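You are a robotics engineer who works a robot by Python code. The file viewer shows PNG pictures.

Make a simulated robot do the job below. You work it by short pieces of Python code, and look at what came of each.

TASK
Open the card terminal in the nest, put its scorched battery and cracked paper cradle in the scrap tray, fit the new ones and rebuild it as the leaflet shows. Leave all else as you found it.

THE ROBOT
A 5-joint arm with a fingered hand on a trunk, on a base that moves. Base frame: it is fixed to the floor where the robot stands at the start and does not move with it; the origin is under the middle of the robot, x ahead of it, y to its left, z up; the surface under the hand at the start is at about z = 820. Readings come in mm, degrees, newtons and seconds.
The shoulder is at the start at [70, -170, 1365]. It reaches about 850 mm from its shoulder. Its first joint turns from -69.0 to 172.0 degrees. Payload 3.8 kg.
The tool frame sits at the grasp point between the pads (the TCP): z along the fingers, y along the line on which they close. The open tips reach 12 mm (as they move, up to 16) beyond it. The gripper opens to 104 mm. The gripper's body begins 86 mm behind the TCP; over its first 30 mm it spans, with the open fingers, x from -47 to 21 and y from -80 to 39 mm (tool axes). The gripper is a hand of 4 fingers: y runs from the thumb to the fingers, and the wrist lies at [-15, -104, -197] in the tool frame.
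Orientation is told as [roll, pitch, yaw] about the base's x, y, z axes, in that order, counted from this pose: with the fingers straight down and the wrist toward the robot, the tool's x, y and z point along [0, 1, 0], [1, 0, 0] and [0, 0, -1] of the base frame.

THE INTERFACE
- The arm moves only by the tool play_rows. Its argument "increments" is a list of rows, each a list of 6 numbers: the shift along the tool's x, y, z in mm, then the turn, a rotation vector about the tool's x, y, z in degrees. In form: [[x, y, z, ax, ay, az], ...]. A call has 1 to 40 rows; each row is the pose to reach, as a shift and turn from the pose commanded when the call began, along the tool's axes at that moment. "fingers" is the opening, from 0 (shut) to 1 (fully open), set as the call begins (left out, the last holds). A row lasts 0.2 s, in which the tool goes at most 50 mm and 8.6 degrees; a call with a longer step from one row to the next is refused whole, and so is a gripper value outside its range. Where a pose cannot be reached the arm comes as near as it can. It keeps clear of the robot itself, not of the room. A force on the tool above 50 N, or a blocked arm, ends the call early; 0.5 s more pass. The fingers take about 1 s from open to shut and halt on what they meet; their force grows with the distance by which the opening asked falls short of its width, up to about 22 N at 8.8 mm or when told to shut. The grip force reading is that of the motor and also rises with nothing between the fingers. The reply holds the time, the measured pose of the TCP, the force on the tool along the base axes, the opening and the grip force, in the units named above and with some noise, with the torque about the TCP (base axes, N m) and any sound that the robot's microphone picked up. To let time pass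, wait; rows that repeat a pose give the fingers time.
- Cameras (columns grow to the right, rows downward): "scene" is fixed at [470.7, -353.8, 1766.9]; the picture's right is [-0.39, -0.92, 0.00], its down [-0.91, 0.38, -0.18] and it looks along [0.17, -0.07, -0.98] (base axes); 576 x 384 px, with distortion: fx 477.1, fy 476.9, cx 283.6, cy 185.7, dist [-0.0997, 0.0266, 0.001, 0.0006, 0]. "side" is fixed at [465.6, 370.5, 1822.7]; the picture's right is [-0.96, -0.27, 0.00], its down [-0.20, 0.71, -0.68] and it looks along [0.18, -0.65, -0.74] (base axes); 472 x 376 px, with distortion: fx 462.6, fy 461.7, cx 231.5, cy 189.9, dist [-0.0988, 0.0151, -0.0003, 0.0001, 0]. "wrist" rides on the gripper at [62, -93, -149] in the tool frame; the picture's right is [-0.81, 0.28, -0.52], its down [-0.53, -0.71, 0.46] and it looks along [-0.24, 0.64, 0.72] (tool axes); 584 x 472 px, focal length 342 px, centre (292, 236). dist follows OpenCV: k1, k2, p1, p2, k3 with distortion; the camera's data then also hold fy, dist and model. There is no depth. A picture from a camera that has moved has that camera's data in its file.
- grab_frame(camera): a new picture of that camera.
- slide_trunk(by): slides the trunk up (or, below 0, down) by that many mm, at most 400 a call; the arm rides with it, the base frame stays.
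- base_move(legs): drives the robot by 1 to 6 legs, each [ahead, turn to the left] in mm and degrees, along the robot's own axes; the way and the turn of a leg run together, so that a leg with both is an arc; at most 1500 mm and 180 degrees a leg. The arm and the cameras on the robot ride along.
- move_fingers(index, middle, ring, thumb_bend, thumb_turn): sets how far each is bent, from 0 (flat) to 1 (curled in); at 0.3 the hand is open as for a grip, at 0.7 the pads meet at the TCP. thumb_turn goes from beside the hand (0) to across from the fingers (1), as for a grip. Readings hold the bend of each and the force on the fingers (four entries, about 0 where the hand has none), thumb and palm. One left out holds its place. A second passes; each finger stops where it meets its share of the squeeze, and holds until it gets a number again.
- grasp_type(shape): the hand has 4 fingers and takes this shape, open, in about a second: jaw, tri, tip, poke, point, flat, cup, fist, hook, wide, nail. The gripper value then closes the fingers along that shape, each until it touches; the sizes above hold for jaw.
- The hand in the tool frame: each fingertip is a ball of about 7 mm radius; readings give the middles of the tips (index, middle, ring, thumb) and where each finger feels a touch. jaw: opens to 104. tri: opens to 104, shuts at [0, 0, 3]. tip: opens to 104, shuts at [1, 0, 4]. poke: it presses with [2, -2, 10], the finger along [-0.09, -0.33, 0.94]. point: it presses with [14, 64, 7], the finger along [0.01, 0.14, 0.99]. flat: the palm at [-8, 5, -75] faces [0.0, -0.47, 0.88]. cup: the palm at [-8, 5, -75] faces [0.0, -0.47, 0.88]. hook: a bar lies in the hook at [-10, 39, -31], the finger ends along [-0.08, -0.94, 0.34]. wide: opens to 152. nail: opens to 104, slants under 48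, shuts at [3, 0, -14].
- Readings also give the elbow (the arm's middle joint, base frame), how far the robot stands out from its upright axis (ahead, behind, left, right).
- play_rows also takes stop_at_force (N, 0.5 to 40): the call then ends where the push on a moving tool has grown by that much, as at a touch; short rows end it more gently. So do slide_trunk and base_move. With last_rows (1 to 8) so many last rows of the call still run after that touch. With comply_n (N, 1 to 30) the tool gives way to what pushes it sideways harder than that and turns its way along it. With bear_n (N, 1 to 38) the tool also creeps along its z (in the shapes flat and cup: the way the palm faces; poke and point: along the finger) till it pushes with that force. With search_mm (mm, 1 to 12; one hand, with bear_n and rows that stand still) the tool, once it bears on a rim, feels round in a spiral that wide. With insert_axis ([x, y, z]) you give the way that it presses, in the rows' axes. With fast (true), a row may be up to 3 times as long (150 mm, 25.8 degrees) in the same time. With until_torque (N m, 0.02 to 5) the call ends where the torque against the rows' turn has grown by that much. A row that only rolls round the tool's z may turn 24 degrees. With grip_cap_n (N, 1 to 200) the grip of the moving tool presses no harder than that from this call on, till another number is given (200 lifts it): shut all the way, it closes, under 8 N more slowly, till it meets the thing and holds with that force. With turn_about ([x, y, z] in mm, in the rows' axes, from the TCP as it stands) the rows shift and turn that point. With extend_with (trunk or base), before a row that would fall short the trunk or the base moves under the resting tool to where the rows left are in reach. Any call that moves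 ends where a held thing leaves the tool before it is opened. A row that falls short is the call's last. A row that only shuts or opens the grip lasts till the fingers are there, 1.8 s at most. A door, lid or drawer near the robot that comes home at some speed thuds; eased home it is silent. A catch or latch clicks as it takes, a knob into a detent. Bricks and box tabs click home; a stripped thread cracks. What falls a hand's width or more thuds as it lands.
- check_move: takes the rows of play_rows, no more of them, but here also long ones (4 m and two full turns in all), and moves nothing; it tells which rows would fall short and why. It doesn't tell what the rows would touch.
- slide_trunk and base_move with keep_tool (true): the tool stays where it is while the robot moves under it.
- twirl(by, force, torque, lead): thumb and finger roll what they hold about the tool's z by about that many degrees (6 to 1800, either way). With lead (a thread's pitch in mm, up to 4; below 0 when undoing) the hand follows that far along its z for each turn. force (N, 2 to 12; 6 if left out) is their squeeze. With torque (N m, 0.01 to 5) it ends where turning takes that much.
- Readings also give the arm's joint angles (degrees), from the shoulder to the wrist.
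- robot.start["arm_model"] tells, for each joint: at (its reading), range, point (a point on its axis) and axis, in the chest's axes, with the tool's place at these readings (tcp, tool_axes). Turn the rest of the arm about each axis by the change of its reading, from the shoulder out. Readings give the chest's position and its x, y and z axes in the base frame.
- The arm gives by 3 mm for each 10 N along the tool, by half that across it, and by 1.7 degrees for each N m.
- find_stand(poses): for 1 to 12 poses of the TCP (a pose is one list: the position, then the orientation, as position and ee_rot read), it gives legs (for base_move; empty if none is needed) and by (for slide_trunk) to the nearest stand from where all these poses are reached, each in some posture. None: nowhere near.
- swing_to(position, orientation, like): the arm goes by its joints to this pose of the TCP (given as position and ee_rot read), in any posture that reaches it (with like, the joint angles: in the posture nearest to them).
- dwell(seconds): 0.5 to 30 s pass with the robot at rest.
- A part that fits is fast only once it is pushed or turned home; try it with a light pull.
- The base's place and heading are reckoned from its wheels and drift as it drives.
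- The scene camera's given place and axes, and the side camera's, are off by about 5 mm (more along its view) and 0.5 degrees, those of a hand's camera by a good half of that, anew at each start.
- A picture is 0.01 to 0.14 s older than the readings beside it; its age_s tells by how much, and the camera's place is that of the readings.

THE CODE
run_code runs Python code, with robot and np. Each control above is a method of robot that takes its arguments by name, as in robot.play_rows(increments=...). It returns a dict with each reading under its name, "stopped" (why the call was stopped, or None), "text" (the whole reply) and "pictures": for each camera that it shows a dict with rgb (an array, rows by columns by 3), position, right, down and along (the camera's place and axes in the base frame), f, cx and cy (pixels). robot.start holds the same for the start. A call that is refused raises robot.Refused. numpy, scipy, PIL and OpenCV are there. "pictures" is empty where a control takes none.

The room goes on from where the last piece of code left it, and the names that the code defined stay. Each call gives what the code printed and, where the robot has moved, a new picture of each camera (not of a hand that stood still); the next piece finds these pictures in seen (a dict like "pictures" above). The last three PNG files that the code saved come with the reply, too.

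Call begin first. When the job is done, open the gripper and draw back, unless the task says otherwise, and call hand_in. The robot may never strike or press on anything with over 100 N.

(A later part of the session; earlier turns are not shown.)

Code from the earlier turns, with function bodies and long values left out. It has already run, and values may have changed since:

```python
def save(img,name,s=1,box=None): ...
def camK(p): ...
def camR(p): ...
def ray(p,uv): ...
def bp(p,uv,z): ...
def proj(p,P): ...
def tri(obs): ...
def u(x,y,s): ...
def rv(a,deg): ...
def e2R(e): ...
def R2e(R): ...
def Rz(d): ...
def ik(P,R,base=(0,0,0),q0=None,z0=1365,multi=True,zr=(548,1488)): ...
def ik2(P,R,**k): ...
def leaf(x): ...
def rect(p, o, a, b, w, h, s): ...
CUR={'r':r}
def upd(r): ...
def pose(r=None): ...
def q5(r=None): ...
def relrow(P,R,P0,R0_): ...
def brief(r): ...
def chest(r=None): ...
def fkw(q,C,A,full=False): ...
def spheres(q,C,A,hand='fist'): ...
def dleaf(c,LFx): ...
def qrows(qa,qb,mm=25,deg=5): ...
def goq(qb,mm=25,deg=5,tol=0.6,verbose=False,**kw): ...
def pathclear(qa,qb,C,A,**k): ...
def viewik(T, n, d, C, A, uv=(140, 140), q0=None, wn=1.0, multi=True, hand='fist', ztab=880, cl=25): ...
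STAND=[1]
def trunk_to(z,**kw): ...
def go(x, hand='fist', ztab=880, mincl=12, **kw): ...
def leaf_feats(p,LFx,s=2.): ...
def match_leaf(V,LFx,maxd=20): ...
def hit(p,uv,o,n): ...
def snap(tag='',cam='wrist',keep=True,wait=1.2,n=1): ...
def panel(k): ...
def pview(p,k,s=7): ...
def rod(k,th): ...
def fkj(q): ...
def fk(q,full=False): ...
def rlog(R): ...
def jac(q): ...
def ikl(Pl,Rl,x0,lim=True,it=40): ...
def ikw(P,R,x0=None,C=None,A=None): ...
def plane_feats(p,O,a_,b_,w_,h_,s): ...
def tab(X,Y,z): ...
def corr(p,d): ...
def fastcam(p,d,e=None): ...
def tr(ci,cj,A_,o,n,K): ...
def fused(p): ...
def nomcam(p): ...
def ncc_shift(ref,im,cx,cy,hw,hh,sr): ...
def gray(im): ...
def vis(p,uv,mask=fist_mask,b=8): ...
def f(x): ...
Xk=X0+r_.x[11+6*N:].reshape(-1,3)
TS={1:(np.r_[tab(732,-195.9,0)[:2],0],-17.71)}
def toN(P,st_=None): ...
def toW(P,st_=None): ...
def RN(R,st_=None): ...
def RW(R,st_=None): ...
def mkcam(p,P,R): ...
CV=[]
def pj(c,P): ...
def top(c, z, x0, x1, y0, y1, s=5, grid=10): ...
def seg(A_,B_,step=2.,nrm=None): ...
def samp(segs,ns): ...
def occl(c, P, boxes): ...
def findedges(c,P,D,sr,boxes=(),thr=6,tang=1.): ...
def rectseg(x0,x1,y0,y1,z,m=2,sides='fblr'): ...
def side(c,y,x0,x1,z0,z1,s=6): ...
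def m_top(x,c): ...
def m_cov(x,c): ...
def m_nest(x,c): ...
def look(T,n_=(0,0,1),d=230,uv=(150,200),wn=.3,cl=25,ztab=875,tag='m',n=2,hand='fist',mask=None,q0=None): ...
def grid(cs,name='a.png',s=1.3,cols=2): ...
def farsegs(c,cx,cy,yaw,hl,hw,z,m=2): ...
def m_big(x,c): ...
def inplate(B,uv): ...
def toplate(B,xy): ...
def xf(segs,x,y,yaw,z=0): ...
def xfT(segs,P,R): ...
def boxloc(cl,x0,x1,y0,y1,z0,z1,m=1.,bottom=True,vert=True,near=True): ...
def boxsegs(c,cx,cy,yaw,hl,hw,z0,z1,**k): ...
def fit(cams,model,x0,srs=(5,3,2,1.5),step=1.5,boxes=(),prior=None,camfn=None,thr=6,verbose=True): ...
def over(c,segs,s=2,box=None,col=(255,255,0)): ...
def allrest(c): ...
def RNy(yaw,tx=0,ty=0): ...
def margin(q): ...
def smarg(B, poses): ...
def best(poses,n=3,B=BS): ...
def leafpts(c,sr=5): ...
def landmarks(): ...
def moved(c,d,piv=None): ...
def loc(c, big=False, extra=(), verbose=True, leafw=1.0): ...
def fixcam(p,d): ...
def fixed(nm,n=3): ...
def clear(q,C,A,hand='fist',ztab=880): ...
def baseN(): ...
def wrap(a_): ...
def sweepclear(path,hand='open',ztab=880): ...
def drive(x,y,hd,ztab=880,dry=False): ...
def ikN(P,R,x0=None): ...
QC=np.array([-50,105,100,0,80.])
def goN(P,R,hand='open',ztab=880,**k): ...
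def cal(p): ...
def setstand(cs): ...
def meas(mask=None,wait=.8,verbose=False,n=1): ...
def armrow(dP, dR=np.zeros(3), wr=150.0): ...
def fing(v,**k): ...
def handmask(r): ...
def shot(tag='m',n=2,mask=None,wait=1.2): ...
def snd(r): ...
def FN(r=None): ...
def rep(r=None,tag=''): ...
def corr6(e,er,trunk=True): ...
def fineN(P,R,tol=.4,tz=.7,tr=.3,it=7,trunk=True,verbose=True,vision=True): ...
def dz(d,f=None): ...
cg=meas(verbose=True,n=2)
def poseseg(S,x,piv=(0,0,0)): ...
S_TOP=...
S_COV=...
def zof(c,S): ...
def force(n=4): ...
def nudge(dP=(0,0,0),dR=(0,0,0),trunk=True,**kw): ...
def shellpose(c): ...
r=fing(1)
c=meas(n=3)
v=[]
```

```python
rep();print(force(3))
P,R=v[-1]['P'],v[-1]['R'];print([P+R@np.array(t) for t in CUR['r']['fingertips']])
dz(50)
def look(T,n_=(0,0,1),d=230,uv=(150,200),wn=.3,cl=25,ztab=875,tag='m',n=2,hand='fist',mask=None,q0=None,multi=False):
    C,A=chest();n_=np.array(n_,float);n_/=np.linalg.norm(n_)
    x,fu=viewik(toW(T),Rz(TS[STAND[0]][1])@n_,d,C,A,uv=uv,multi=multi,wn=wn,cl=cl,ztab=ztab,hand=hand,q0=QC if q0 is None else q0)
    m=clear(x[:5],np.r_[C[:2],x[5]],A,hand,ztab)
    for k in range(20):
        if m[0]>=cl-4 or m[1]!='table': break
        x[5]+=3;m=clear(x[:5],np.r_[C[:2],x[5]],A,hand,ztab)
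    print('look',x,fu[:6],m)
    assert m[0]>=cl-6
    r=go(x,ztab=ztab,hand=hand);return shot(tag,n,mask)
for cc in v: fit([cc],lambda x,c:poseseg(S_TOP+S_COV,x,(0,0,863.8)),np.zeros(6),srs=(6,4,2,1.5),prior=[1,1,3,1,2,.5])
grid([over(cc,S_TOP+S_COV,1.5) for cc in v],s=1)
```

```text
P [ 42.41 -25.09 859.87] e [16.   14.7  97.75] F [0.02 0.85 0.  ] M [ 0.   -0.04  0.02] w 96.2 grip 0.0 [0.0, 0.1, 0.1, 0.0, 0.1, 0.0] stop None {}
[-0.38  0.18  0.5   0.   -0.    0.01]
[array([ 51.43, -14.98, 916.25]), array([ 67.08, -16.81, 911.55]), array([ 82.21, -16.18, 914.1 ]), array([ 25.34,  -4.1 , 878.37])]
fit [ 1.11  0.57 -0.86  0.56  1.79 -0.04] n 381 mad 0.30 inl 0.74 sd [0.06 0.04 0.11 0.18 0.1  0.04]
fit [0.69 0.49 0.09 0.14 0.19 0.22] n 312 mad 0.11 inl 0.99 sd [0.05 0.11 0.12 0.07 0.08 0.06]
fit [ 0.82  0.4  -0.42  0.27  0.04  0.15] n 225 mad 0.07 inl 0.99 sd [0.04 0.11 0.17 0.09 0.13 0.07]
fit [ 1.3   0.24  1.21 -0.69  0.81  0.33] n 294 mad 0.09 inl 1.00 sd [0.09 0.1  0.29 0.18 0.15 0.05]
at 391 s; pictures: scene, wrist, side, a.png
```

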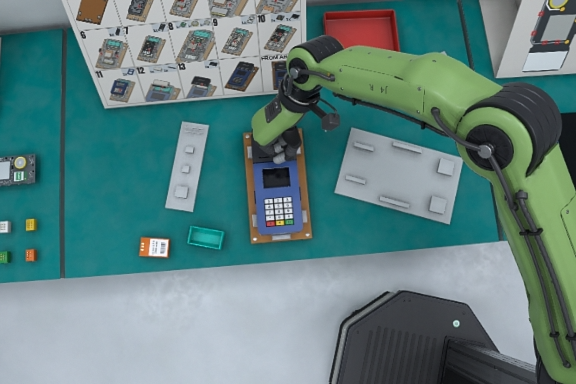

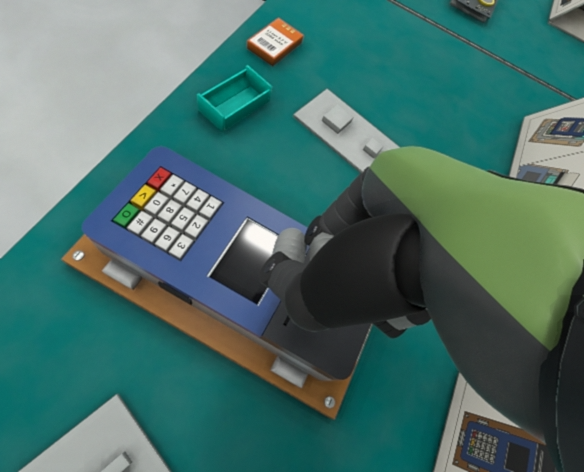

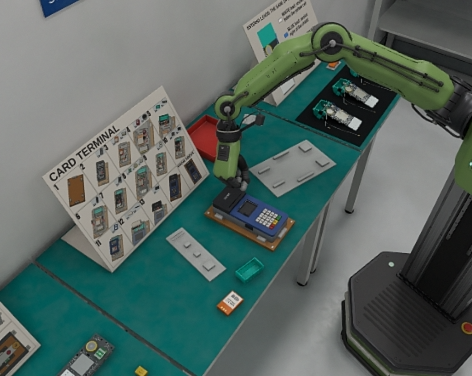

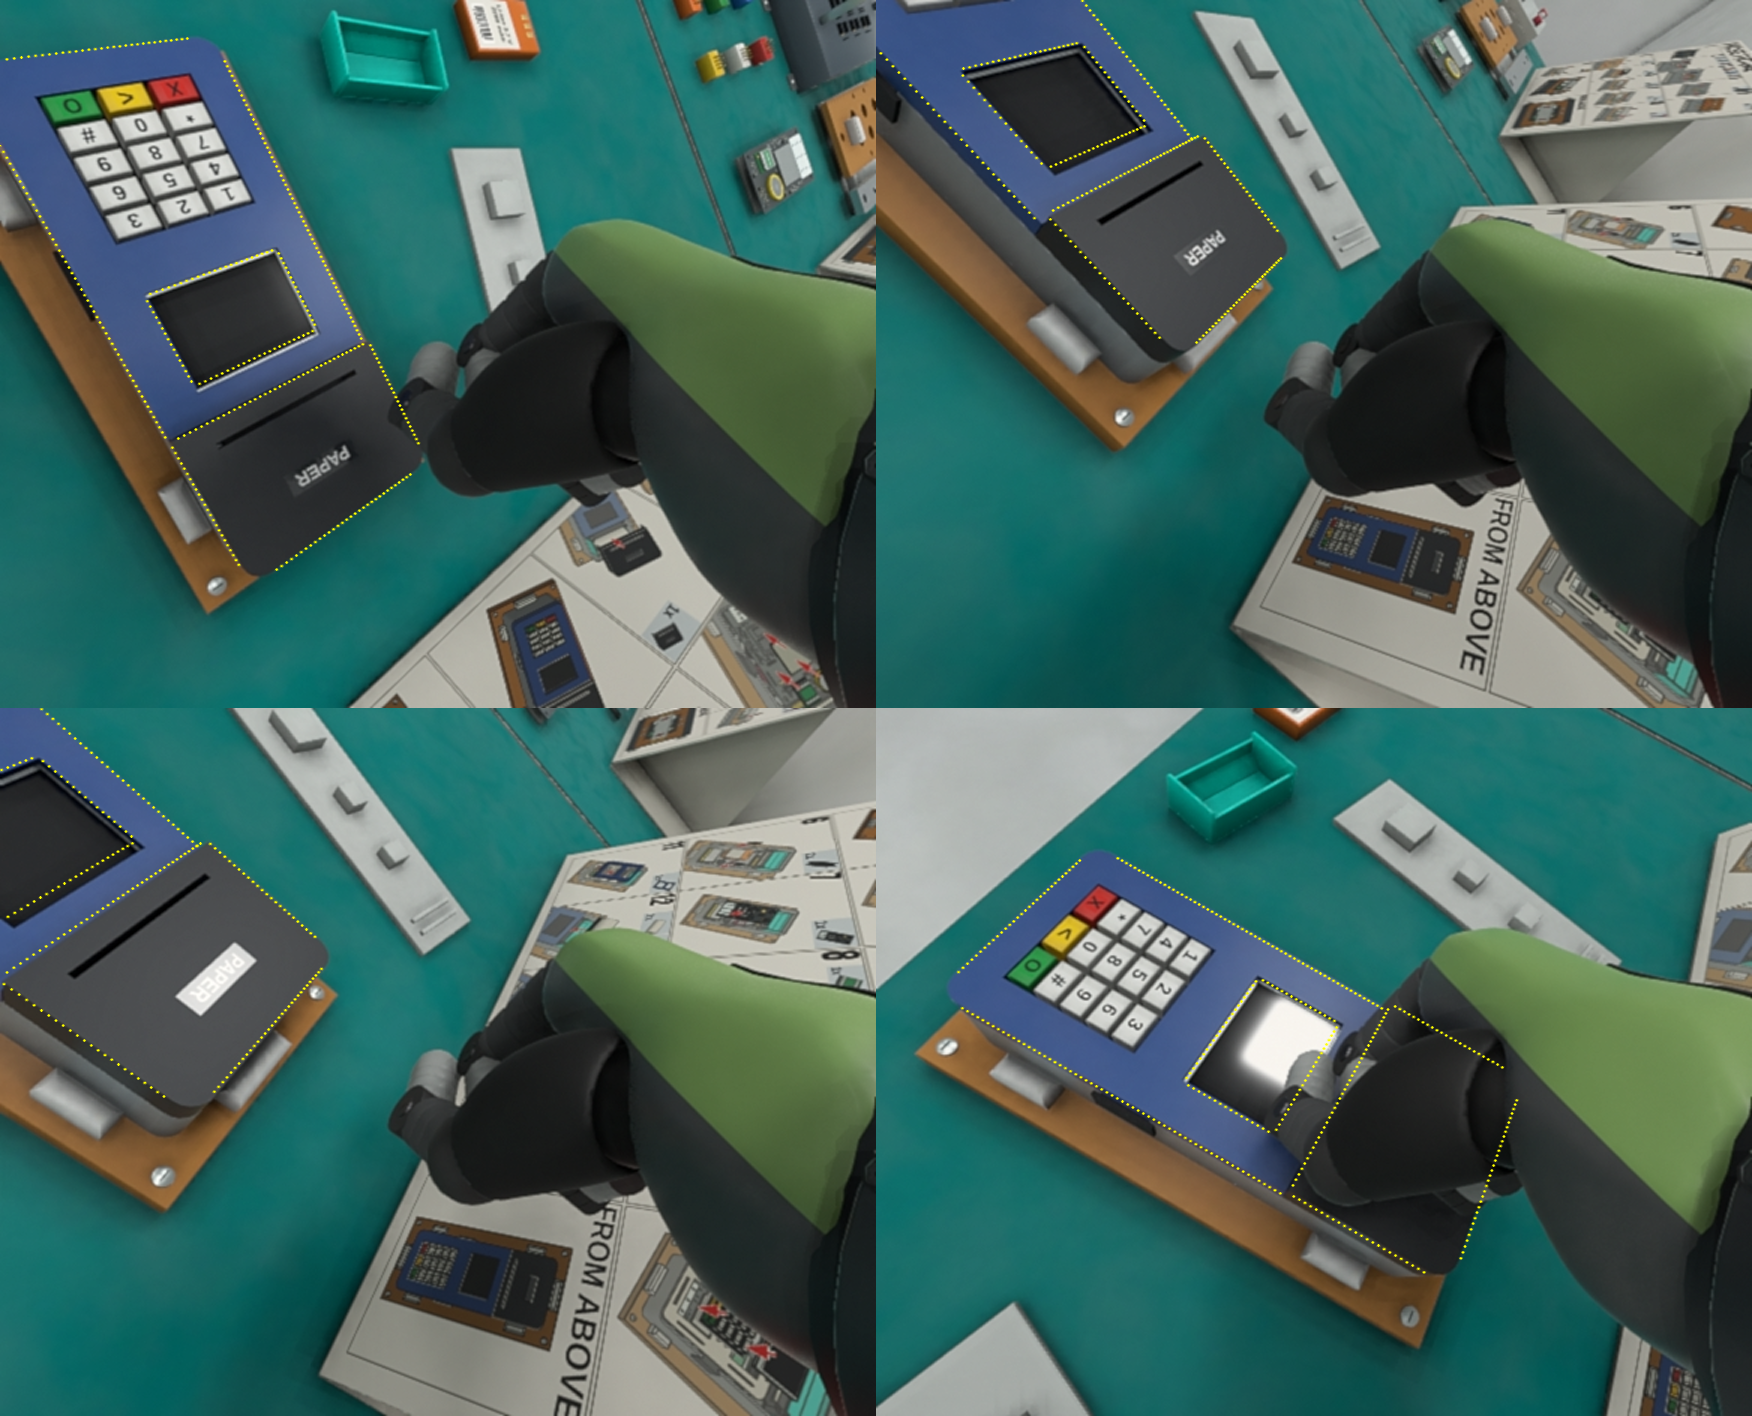

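```python
def topmodel(x):
    hw,xfr,w0,w1,ww,k0,k1,kw,z=x
    return [([xfr+10,hw,z],[36,hw,z]),([xfr+10,-hw,z],[36,-hw,z]),([xfr,-32,z],[xfr,32,z])]+rectseg(w0,w1,-ww,ww,z)+rectseg(k0,k1,-kw,kw,z)
T8=CV[10:18]
xt=fit(T8,lambda x,c:topmodel(x),[42,-98.3,-12.2,26,26.2,-85.5,-32,26.5,863.9],srs=(2,1.5,1.2),prior=[1]*9)
S_TOP=topmodel(xt)
def pl(S,x): return xf(S,x[0],x[1],x[2],x[3] if len(x)>3 else 0)
fit(T8,lambda x,c:pl(S_TOP+S_COV,x),np.zeros(4),srs=(2,1.5))
TP=fit(v,lambda x,c:pl(S_TOP+S_COV,x),[.7,.45,.2,0],srs=(2,1.5))
fit(v,lambda x,c:poseseg(S_TOP+S_COV,x,(0,0,863.8)),[.7,.45,0,0,0,.2],srs=(2,1.5))
save(np.hstack([top(cc,863.9,-100,100,-50,50,4.5,0) for cc in (T8[2],T8[5],v[0])]),'a.png')
```

```text
fit [ 42.06 -98.51 -12.02  26.36  25.9  -85.39 -31.59  26.41 864.03] n 3007 mad 0.21 inl 0.92 sd [0.01 0.02 0.05 0.06 0.03 0.02 0.03 0.02 0.04]
fit [-0.01 -0.   -0.   -0.03] n 4035 mad 0.17 inl 0.93 sd [0.01 0.01 0.01 0.03]
fit [ 0.81  0.53  0.04 -0.19] n 1515 mad 0.39 inl 0.72 sd [0.03 0.03 0.02 0.06]
fit [ 0.67  0.54 -0.15  0.06  0.72  0.24] n 1576 mad 0.37 inl 0.63 sd [0.02 0.03 0.05 0.06 0.04 0.03]
at 391 s; pictures: a.png
```

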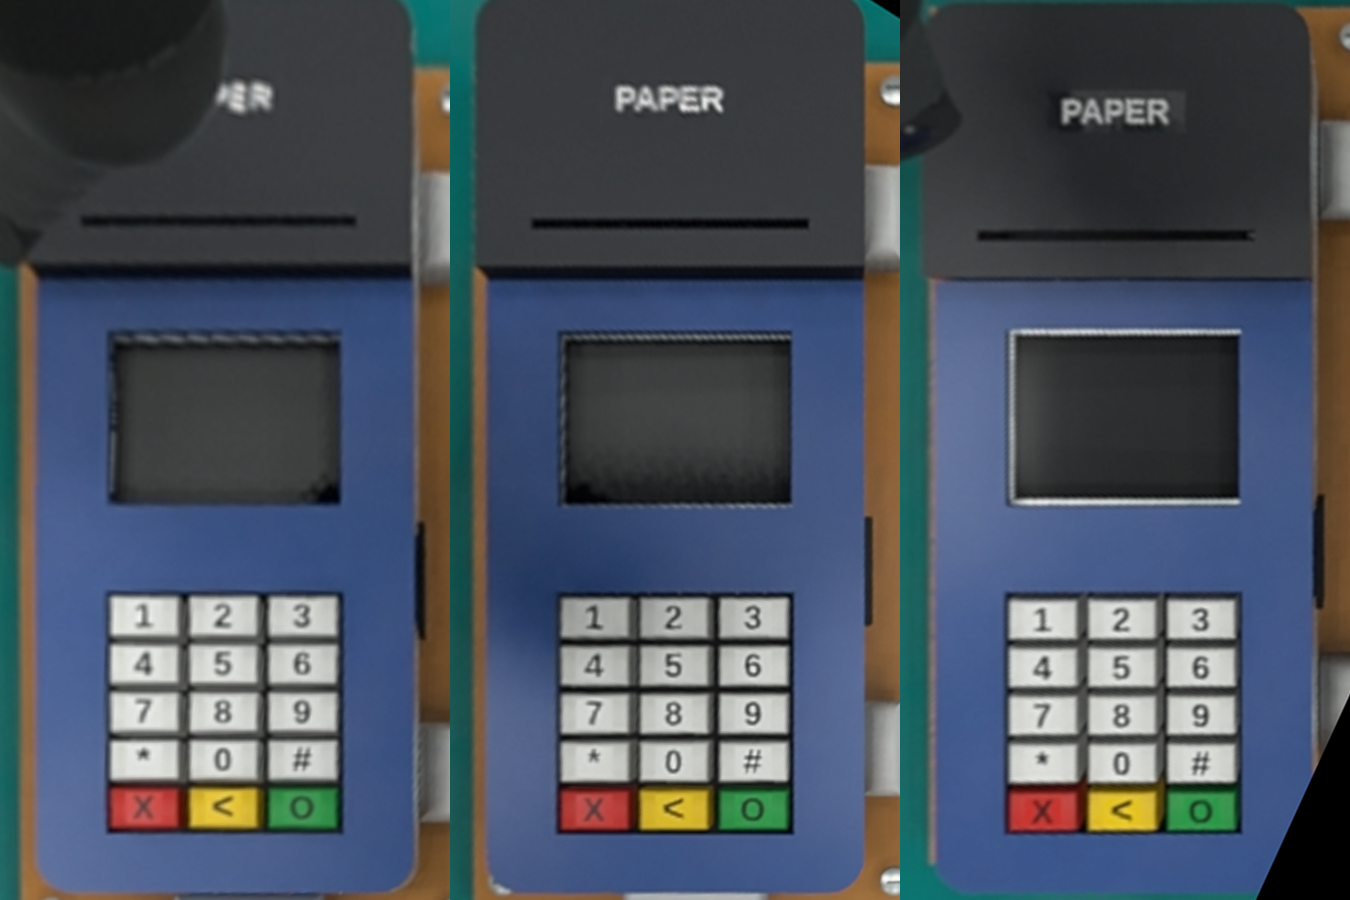

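```python
XkN=toN(Xk,1)
def texpts(cams,ref,pts,z=None,hw=3.5,s=6,sr=3.5,thr=.75):
    # triangulate textured spots of a reference view in other views
    out=[]
    for X in pts:
        O=np.array([X[0]+10,X[1]+10,X[2]]);A_=gray(rect(ref,O,np.array([0,-1.,0]),np.array([-1.,0,0]),20,20,s));obs=[]
        for c in cams:
            B_=gray(rect(c,O,np.array([0,-1.,0]),np.array([-1.,0,0]),20,20,s));m=ncc_shift(A_,B_,10*s,10*s,int(hw*s),int(hw*s),int(sr*s))
            if m is None or m[2]<thr: continue
            uv=pj(c,X-np.array([m[1],m[0],0])/s)[0]
            if vis(c,uv,c['mask'],5): obs.append((c,uv))
        out.append(tri(obs)[0]-X if len(obs)>1 else np.full(3,np.nan))
    return np.array(out)
vv=v+[meas(n=2)]
goN([-40,0,930],RNy(60),hand='fist');vv.append(meas(n=2))
print(np.c_[XkN,texpts(vv,CV[15],XkN)])
fit(vv,lambda x,c:poseseg(S_TOP,x,(-30,0,863.8)),[.7,.45,0,0,0,.2],srs=(3,2,1.5))
fit(vv,lambda x,c:poseseg(S_COV,x,(68,0,869.5)),[.7,.45,0,0,0,.2],srs=(3,2,1.5))
save(np.vstack([side(cc,-41.5,-110,110,820,880,7) for cc in (vv[1],vv[4],vv[5])]),'a.png')
```

```text
[[-37.46  16.1  865.55  -0.34   0.62  -0.37]
 [-37.36  -1.62 865.56  -0.28   0.54  -0.33]
 [-37.27 -19.26 865.55  -0.23   0.57  -0.34]
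 [-47.96  16.05 865.59  -0.37   0.55  -0.33]
 [-47.85  -1.67 865.58  -0.32   0.53  -0.36]
 [-47.77 -19.34 865.56  -0.29   0.51  -0.36]
 [-58.62  15.98 865.65  -0.45   0.58  -0.43]
 [-58.5   -1.69 865.58  -0.31   0.51  -0.34]
 [-58.39 -19.38 865.5   -0.27   0.49  -0.25]
 [-69.09  15.91 865.6   -0.41   0.5   -0.37]
 [-68.97  -1.78 865.62  -0.29   0.46  -0.41]
 [-68.89 -19.46 865.63  -0.3    0.47  -0.45]
 [-79.69  15.88 865.65  -0.34   0.53  -0.53]
 [-79.62  -1.83 865.69  -0.34   0.43  -0.47]
 [-79.53 -19.52 865.62  -0.32   0.42  -0.44]
 [ 73.71   8.72 870.07   0.54   0.93  -0.9 ]
 [ 73.71   0.1  870.21   0.68   0.95  -1.02]
 [ 73.79  -8.03 870.13   0.66   0.9   -0.99]]
fit [ 0.76  0.38  0.34 -0.12  1.08  0.35] n 1781 mad 0.32 inl 0.69 sd [0.04 0.02 0.06 0.07 0.05 0.03]
fit [ 0.64  0.76 -0.71  0.57 -0.34 -0.03] n 597 mad 0.34 inl 0.68 sd [0.03 0.05 0.1  0.1  0.22 0.06]
at 399 s; pictures: scene, wrist, side, a.png
```

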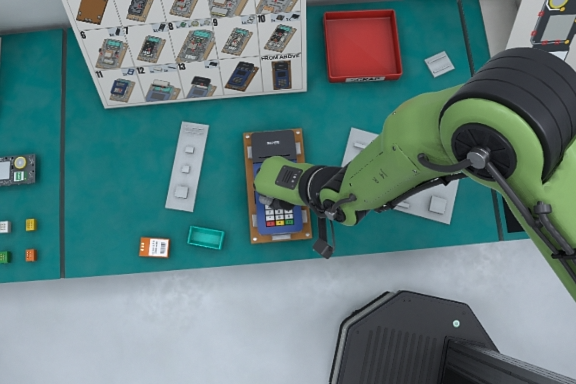

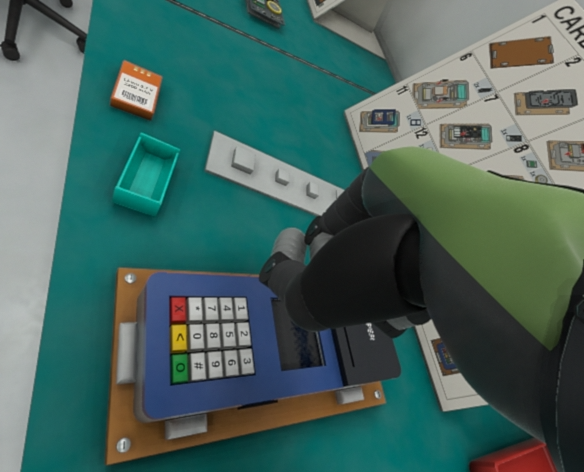

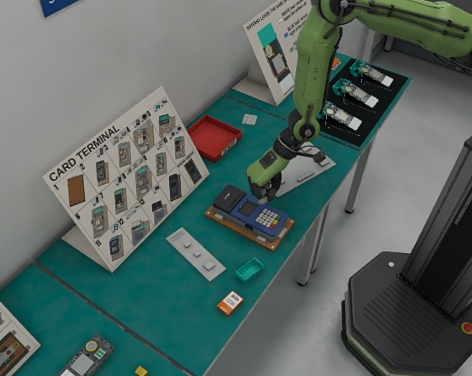

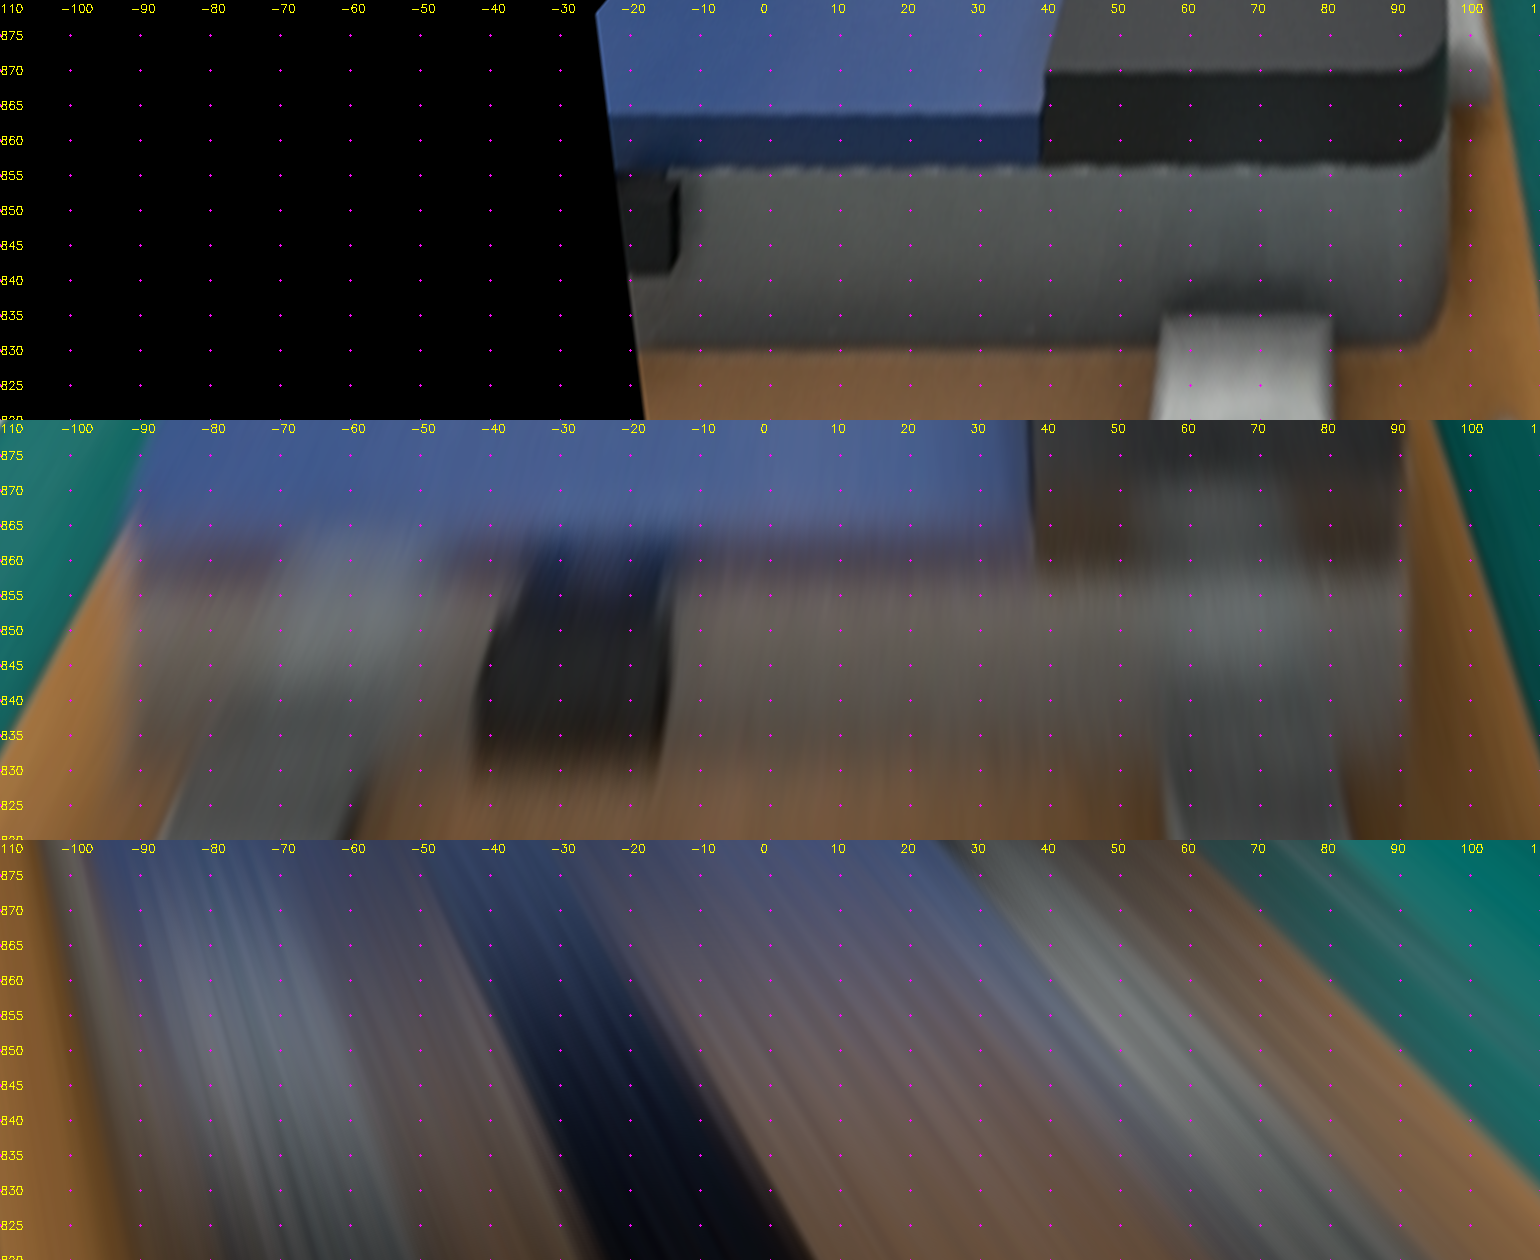

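```python
w1=loc(look([-50,-42,855],(0,-1,.7),200,uv=(150,200),wn=.4,cl=20,ztab=872))
w2=loc(look([-80,0,855],(-1,-.4,.9),220,uv=(150,200),wn=.3,cl=20,ztab=872))
save(np.vstack([side(cc,-41.5,-110,110,820,880,7) for cc in (w1,w2)]),'a.png')
grid([w1,w2],'b.png',1.5)
```

```text
look [ -44.55  103.7   102.84   -7.82   90.7  1232.18] [-0.17 -5.37  4.5  -2.52 -5.95 -7.18] [18.4, 'table']
loc [ 0.14  0.4   0.67 -0.01  0.03 -0.02] edges 266 mad 0.13 leaf 18 mad 0.13 sd [0.09 0.1  0.18]
look [ -62.    131.12  134.79  -80.84  147.72 1205.65] [ 0.19 -0.67  0.   -2.07 11.53  1.77] [24.5, 'table']
loc [-0.34 -0.33  0.05  0.    0.02 -0.05] edges 312 mad 0.18 leaf 149 mad 0.06 sd [0.12 0.1  0.17]
at 409 s; pictures: scene, wrist, side, a.png, b.png
```

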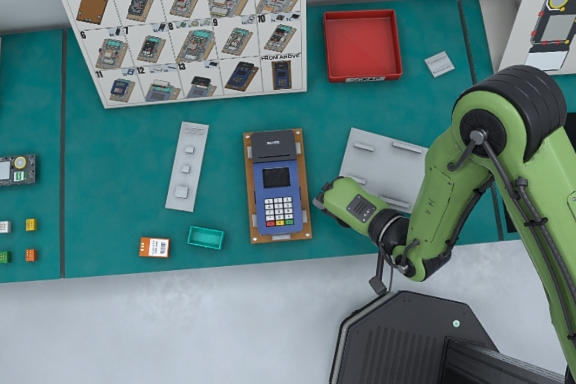

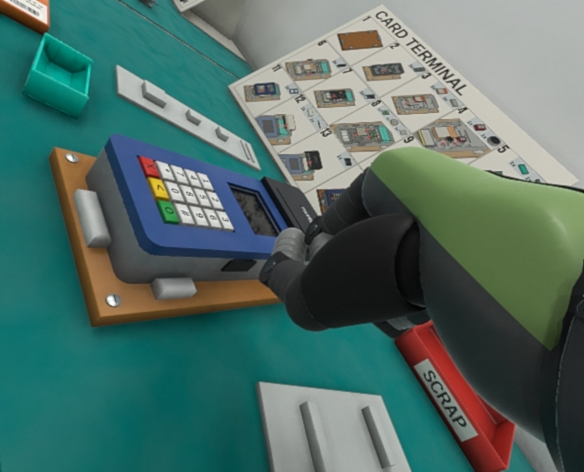

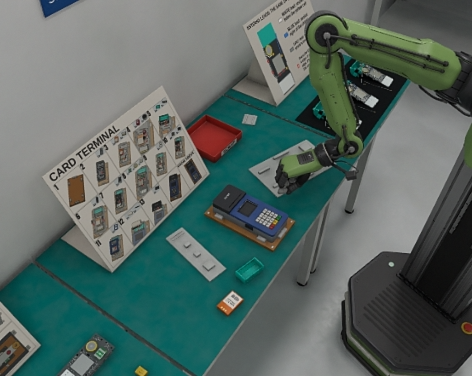

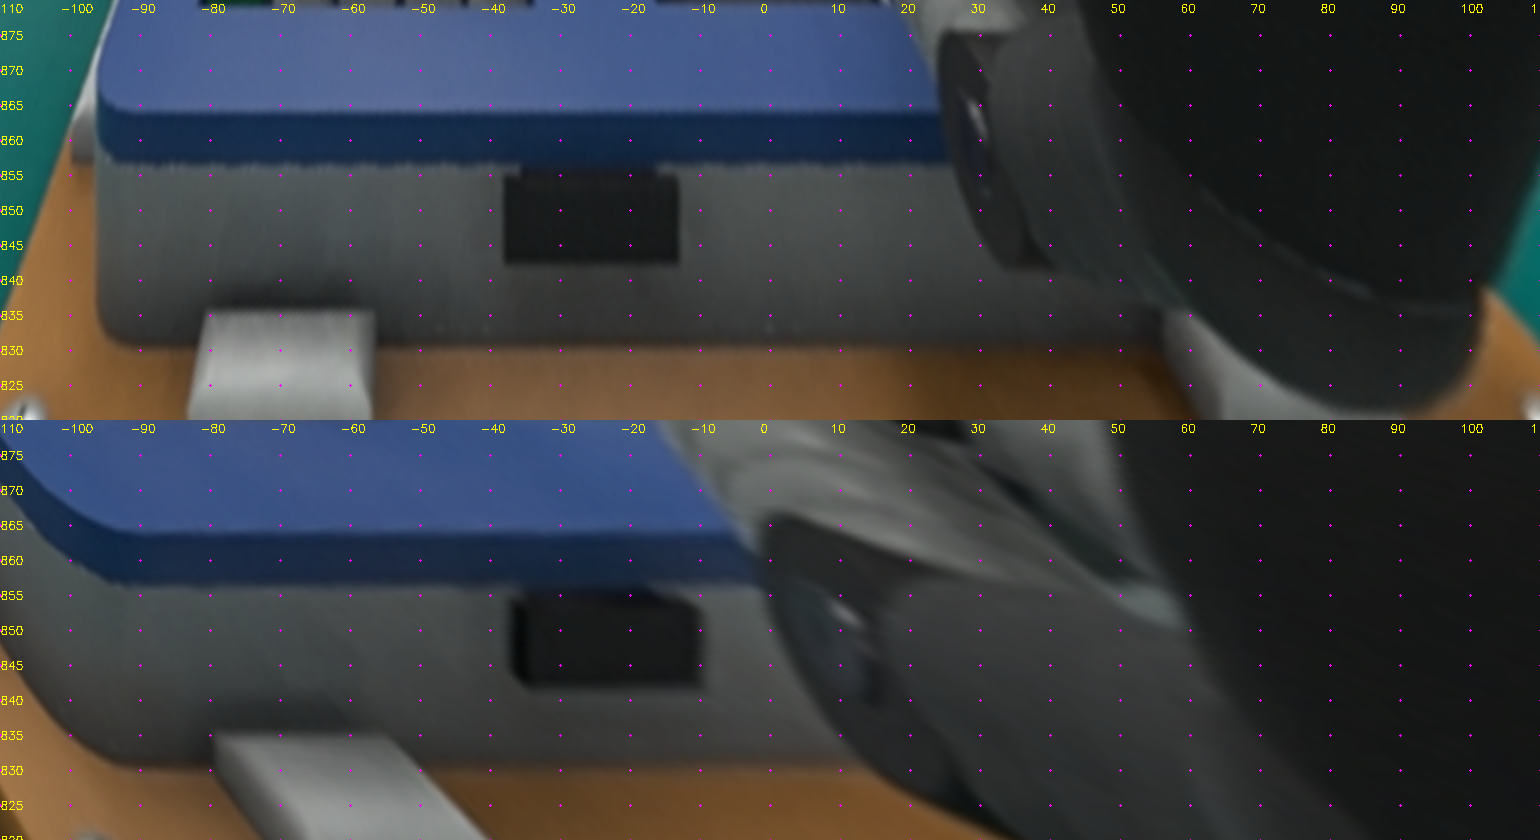

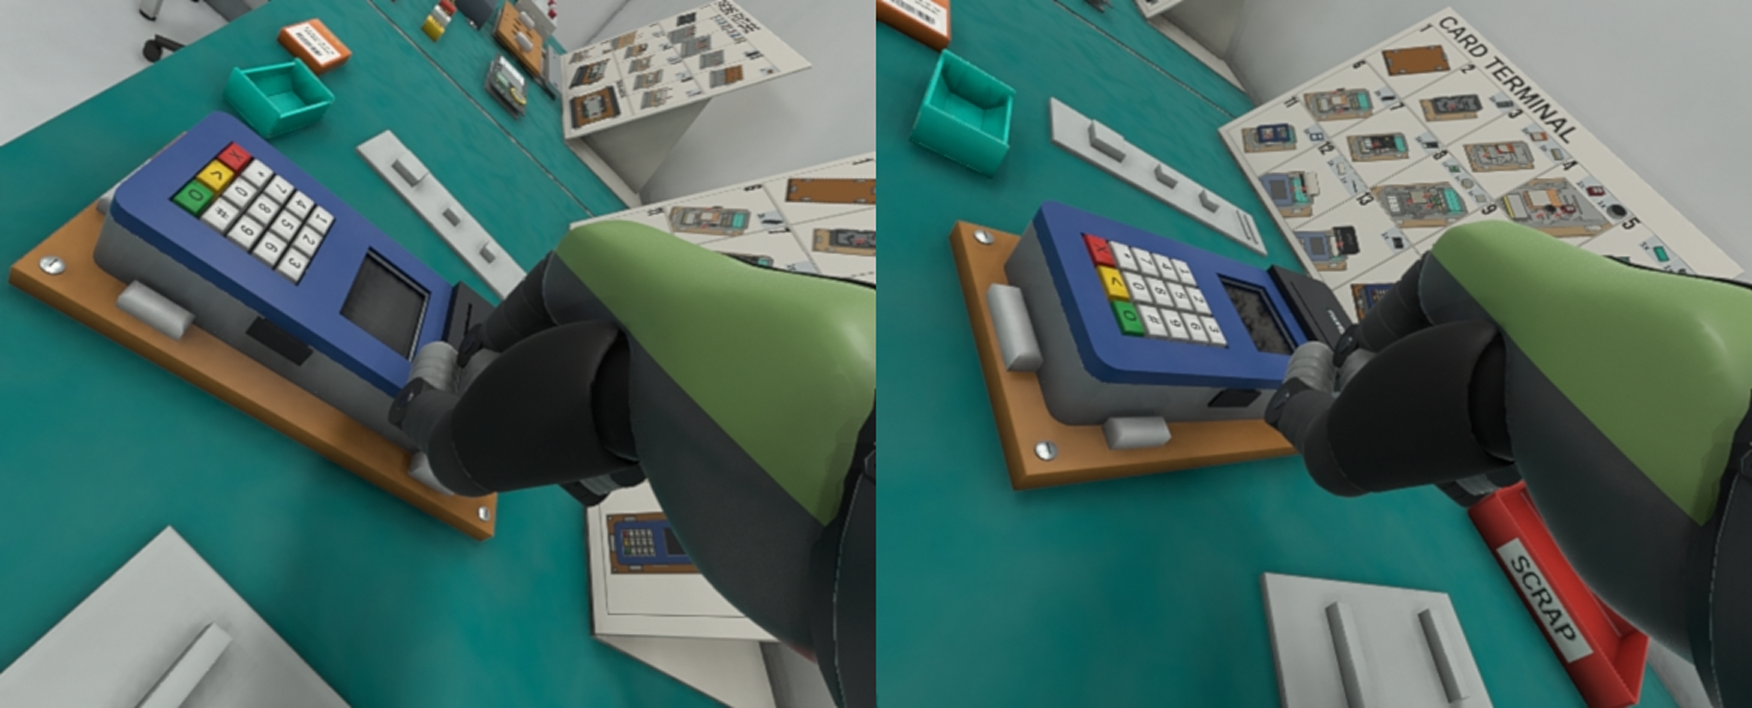

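```python
goN([66,0.6,930],RNy(90),hand='fist')
upd(robot.grasp_type(shape='tri'));fing(1)
c=fineN([66,.7,895],RNy(90.2),it=3)
r=dz(-27.5,3);c=meas();print(c['P'],R2e(c['R']))
r=fing(0,grip_cap_n=16);upd(robot.dwell(seconds=1));rep();F=force(3);print(F)
def seam(c):
    # heights of the shell's lower right edge and of the seam, at the back
    S=[([-10,-41.5,864],[36,-41.5,864])]
    return fit([c],lambda x,c:[([-30,-41.5,864+x[0]],[36,-41.5,864+x[0]]),([-30,42.5,864+x[1]],[36,42.5,864+x[1]])],[0,0],srs=(4,2,1.5),verbose=False)
c=meas();print(seam(c))
for k in range(6):
    if F[0]<-5.5: break
    r=upd(robot.play_rows(increments=[armrow([1.,0,0])]));F=force(2);c=meas();print(c['P'],R2e(c['R']),F,seam(c),[k for k in snd(r) if k!='touch'])
```

```text
fine 3 err [-0.62  0.46 -0.36] [ 0.01 -0.01 -0.05]
[ 65.89   0.61 867.23] [ 0.01 -0.03 90.2 ]
 P [ 66.93  -0.15 867.17] e [-0.1  -0.2  90.25] F [ 0.66 -1.57 -0.7 ] M [0.04 0.01 0.02] w 89.5 grip 16.2 [3.6, 8.2, 0.0, 0.0, 12.5, 0.1] stop None {'touch': [[8.3, 42.1, -2.3], [-8.5, 42.0, 3.8], None, [-0.1, -41.6, -1.2]]}
[0.48 0.13 0.2  0.04 0.01 0.03]
[-0.96 -0.17]
[ 66.15   0.66 867.37] [-0.11 -0.08 90.29] [ 0.28 -0.49 -0.1   0.09  0.01  0.06] [-0.67  0.09] []
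[ 67.25   0.43 867.39] [-0.06 -0.09 90.26] [-0.91 -0.58  0.    0.1   0.01  0.05] [-1.08 -0.03] []
[ 67.46   0.67 867.53] [-0.2   0.01 90.24] [-1.42 -0.5  -0.15  0.09  0.01  0.07] [-1.2  -0.15] []
[ 67.74   0.84 867.49] [ 0.02 -0.07 90.37] [-4.75 -0.34  0.    0.08  0.02  0.1 ] [-1.12 -0.13] []
[ 69.37   0.92 867.75] [-0.06 -0.07 90.26] [-3.27 -0.19 -0.05  0.08  0.    0.05] [-1.33 -0.2 ] []
[ 69.38   0.89 867.75] [-0.06 -0.07 90.26] [-2.98 -0.25  1.7   0.07  0.03  0.06] [-1.38 -0.22] []
at 445 s; pictures: scene, wrist, side
```

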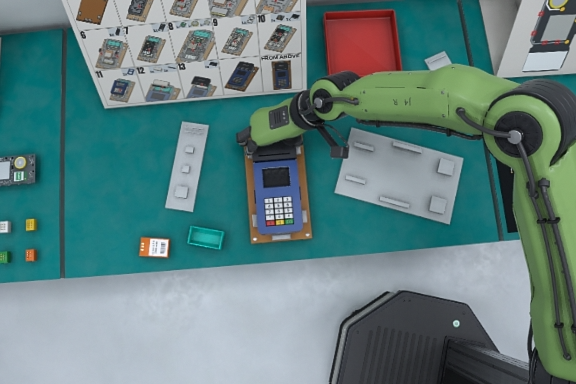

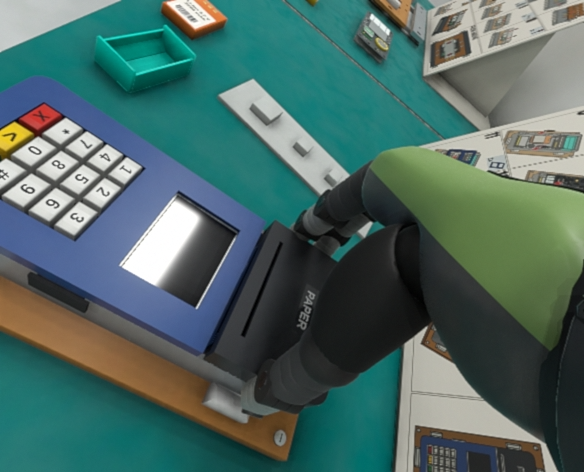

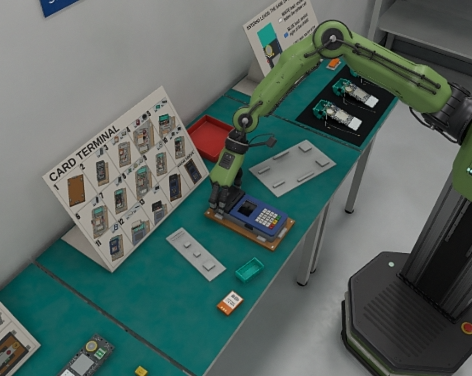

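```python
c=meas(n=3)
save(np.vstack([side(cc,-41.5,0,110,840,890,10) for cc in (cg,c)]),'a.png')
save(np.hstack([cc['rgb'][190:450,160:380] for cc in (cg,c)]),'b.png',3.5)
print(force(3),CUR['r']['touch'],CUR['r']['fingertips'])
```

```text
[-3.01 -0.49  2.5   0.07  0.01  0.08] [[9.3, 40.9, -1.9], [-10.1, 41.1, 5.3], None, [1.2, -43.0, -0.7]] [[8.9, 48.3, 5.5], [-9.0, 46.6, 5.1], [-25.6, -3.6, -65.9], [1.2, -48.7, 4.0]]
at 448 s; pictures: scene, wrist, side, a.png, b.png
```

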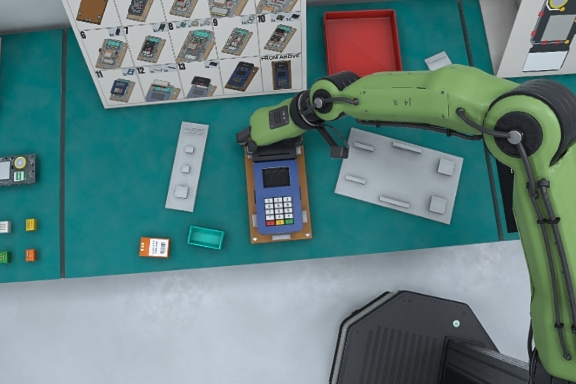

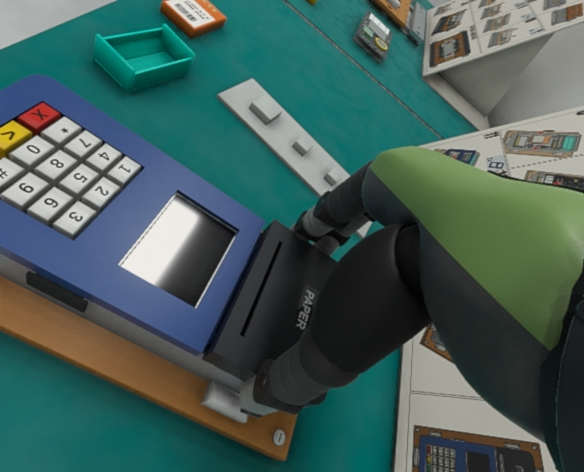

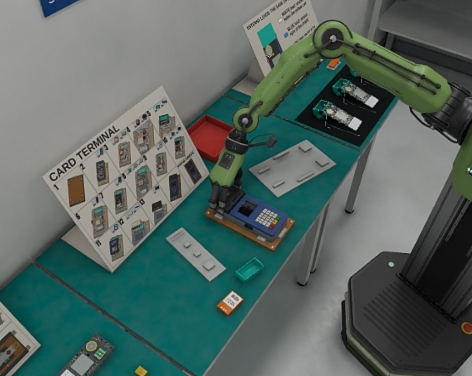

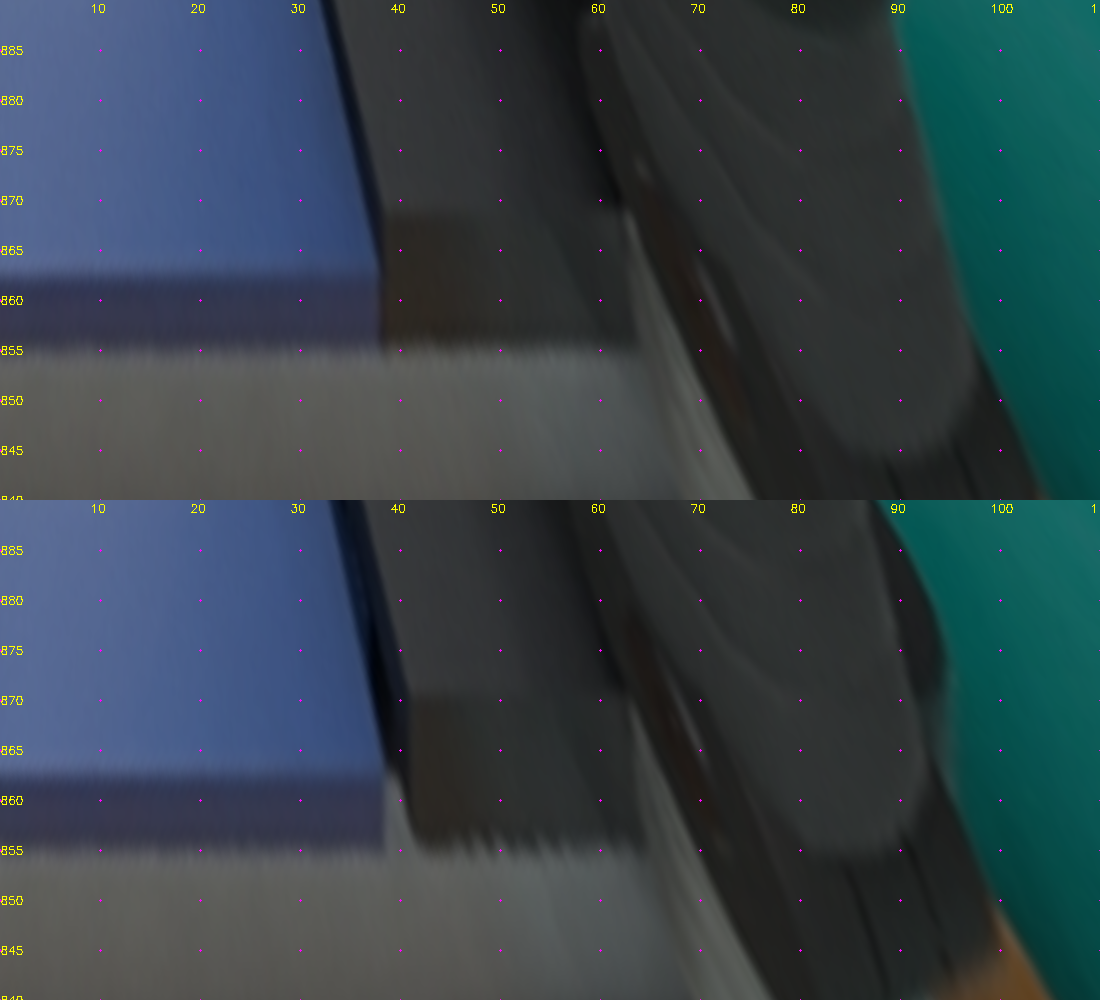

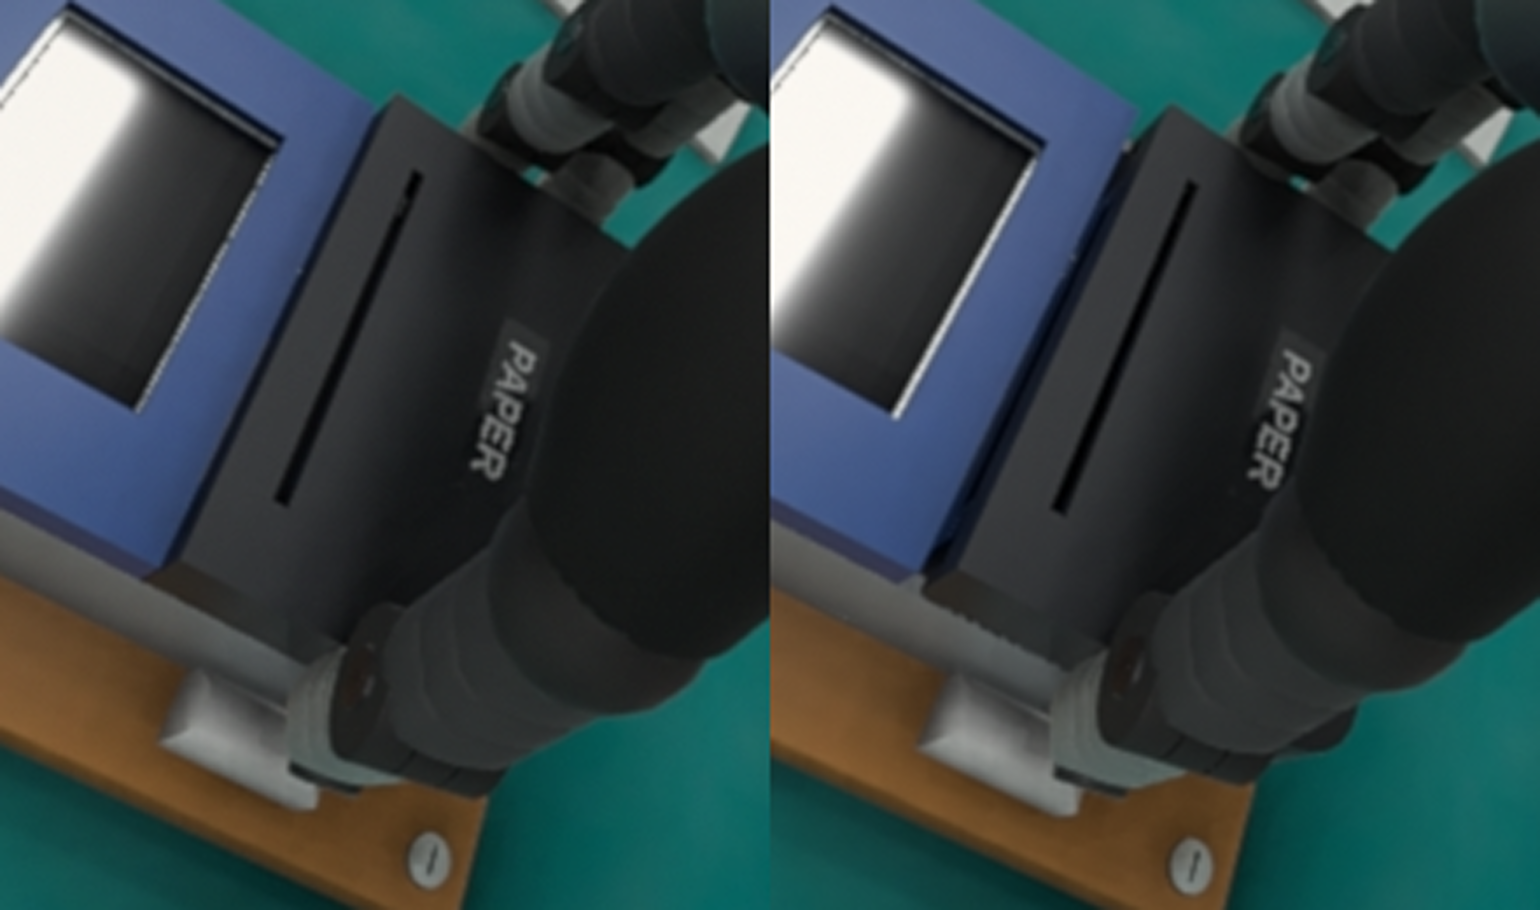

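```python
for k in range(4):
    r=dz(1.5);s_=[(k,v) for k,v in snd(r).items() if k!='touch'];F=force(2);c=meas();print(c['P'],R2e(c['R']),F,seam(c),s_)
    if F[2]<-3.5 or seam(c)[1]>1.2: break
save(side(c,-41.5,0,110,840,890,10),'a.png')
```

```text
[ 70.29   0.77 868.23] [-0.34  0.05 90.07] [-3.28  0.44  0.6   0.05  0.02  0.07] [-1.66 -0.4 ] []
[ 70.43   0.74 869.18] [-0.21  0.04 90.11] [-2.07  1.07  0.3   0.06  0.    0.03] [-1.52 -0.27] []
[ 70.84   0.83 870.68] [-0.25  0.08 90.04] [ 0.07 -0.5   0.05  0.02  0.01  0.  ] [-1.23 -0.18] []
[ 71.2    1.08 872.1 ] [-0.17 -0.   90.08] [-0.04 -0.49 -0.05 -0.01 -0.02 -0.02] [-1.29 -0.21] []
at 457 s; pictures: scene, wrist, side, a.png
```

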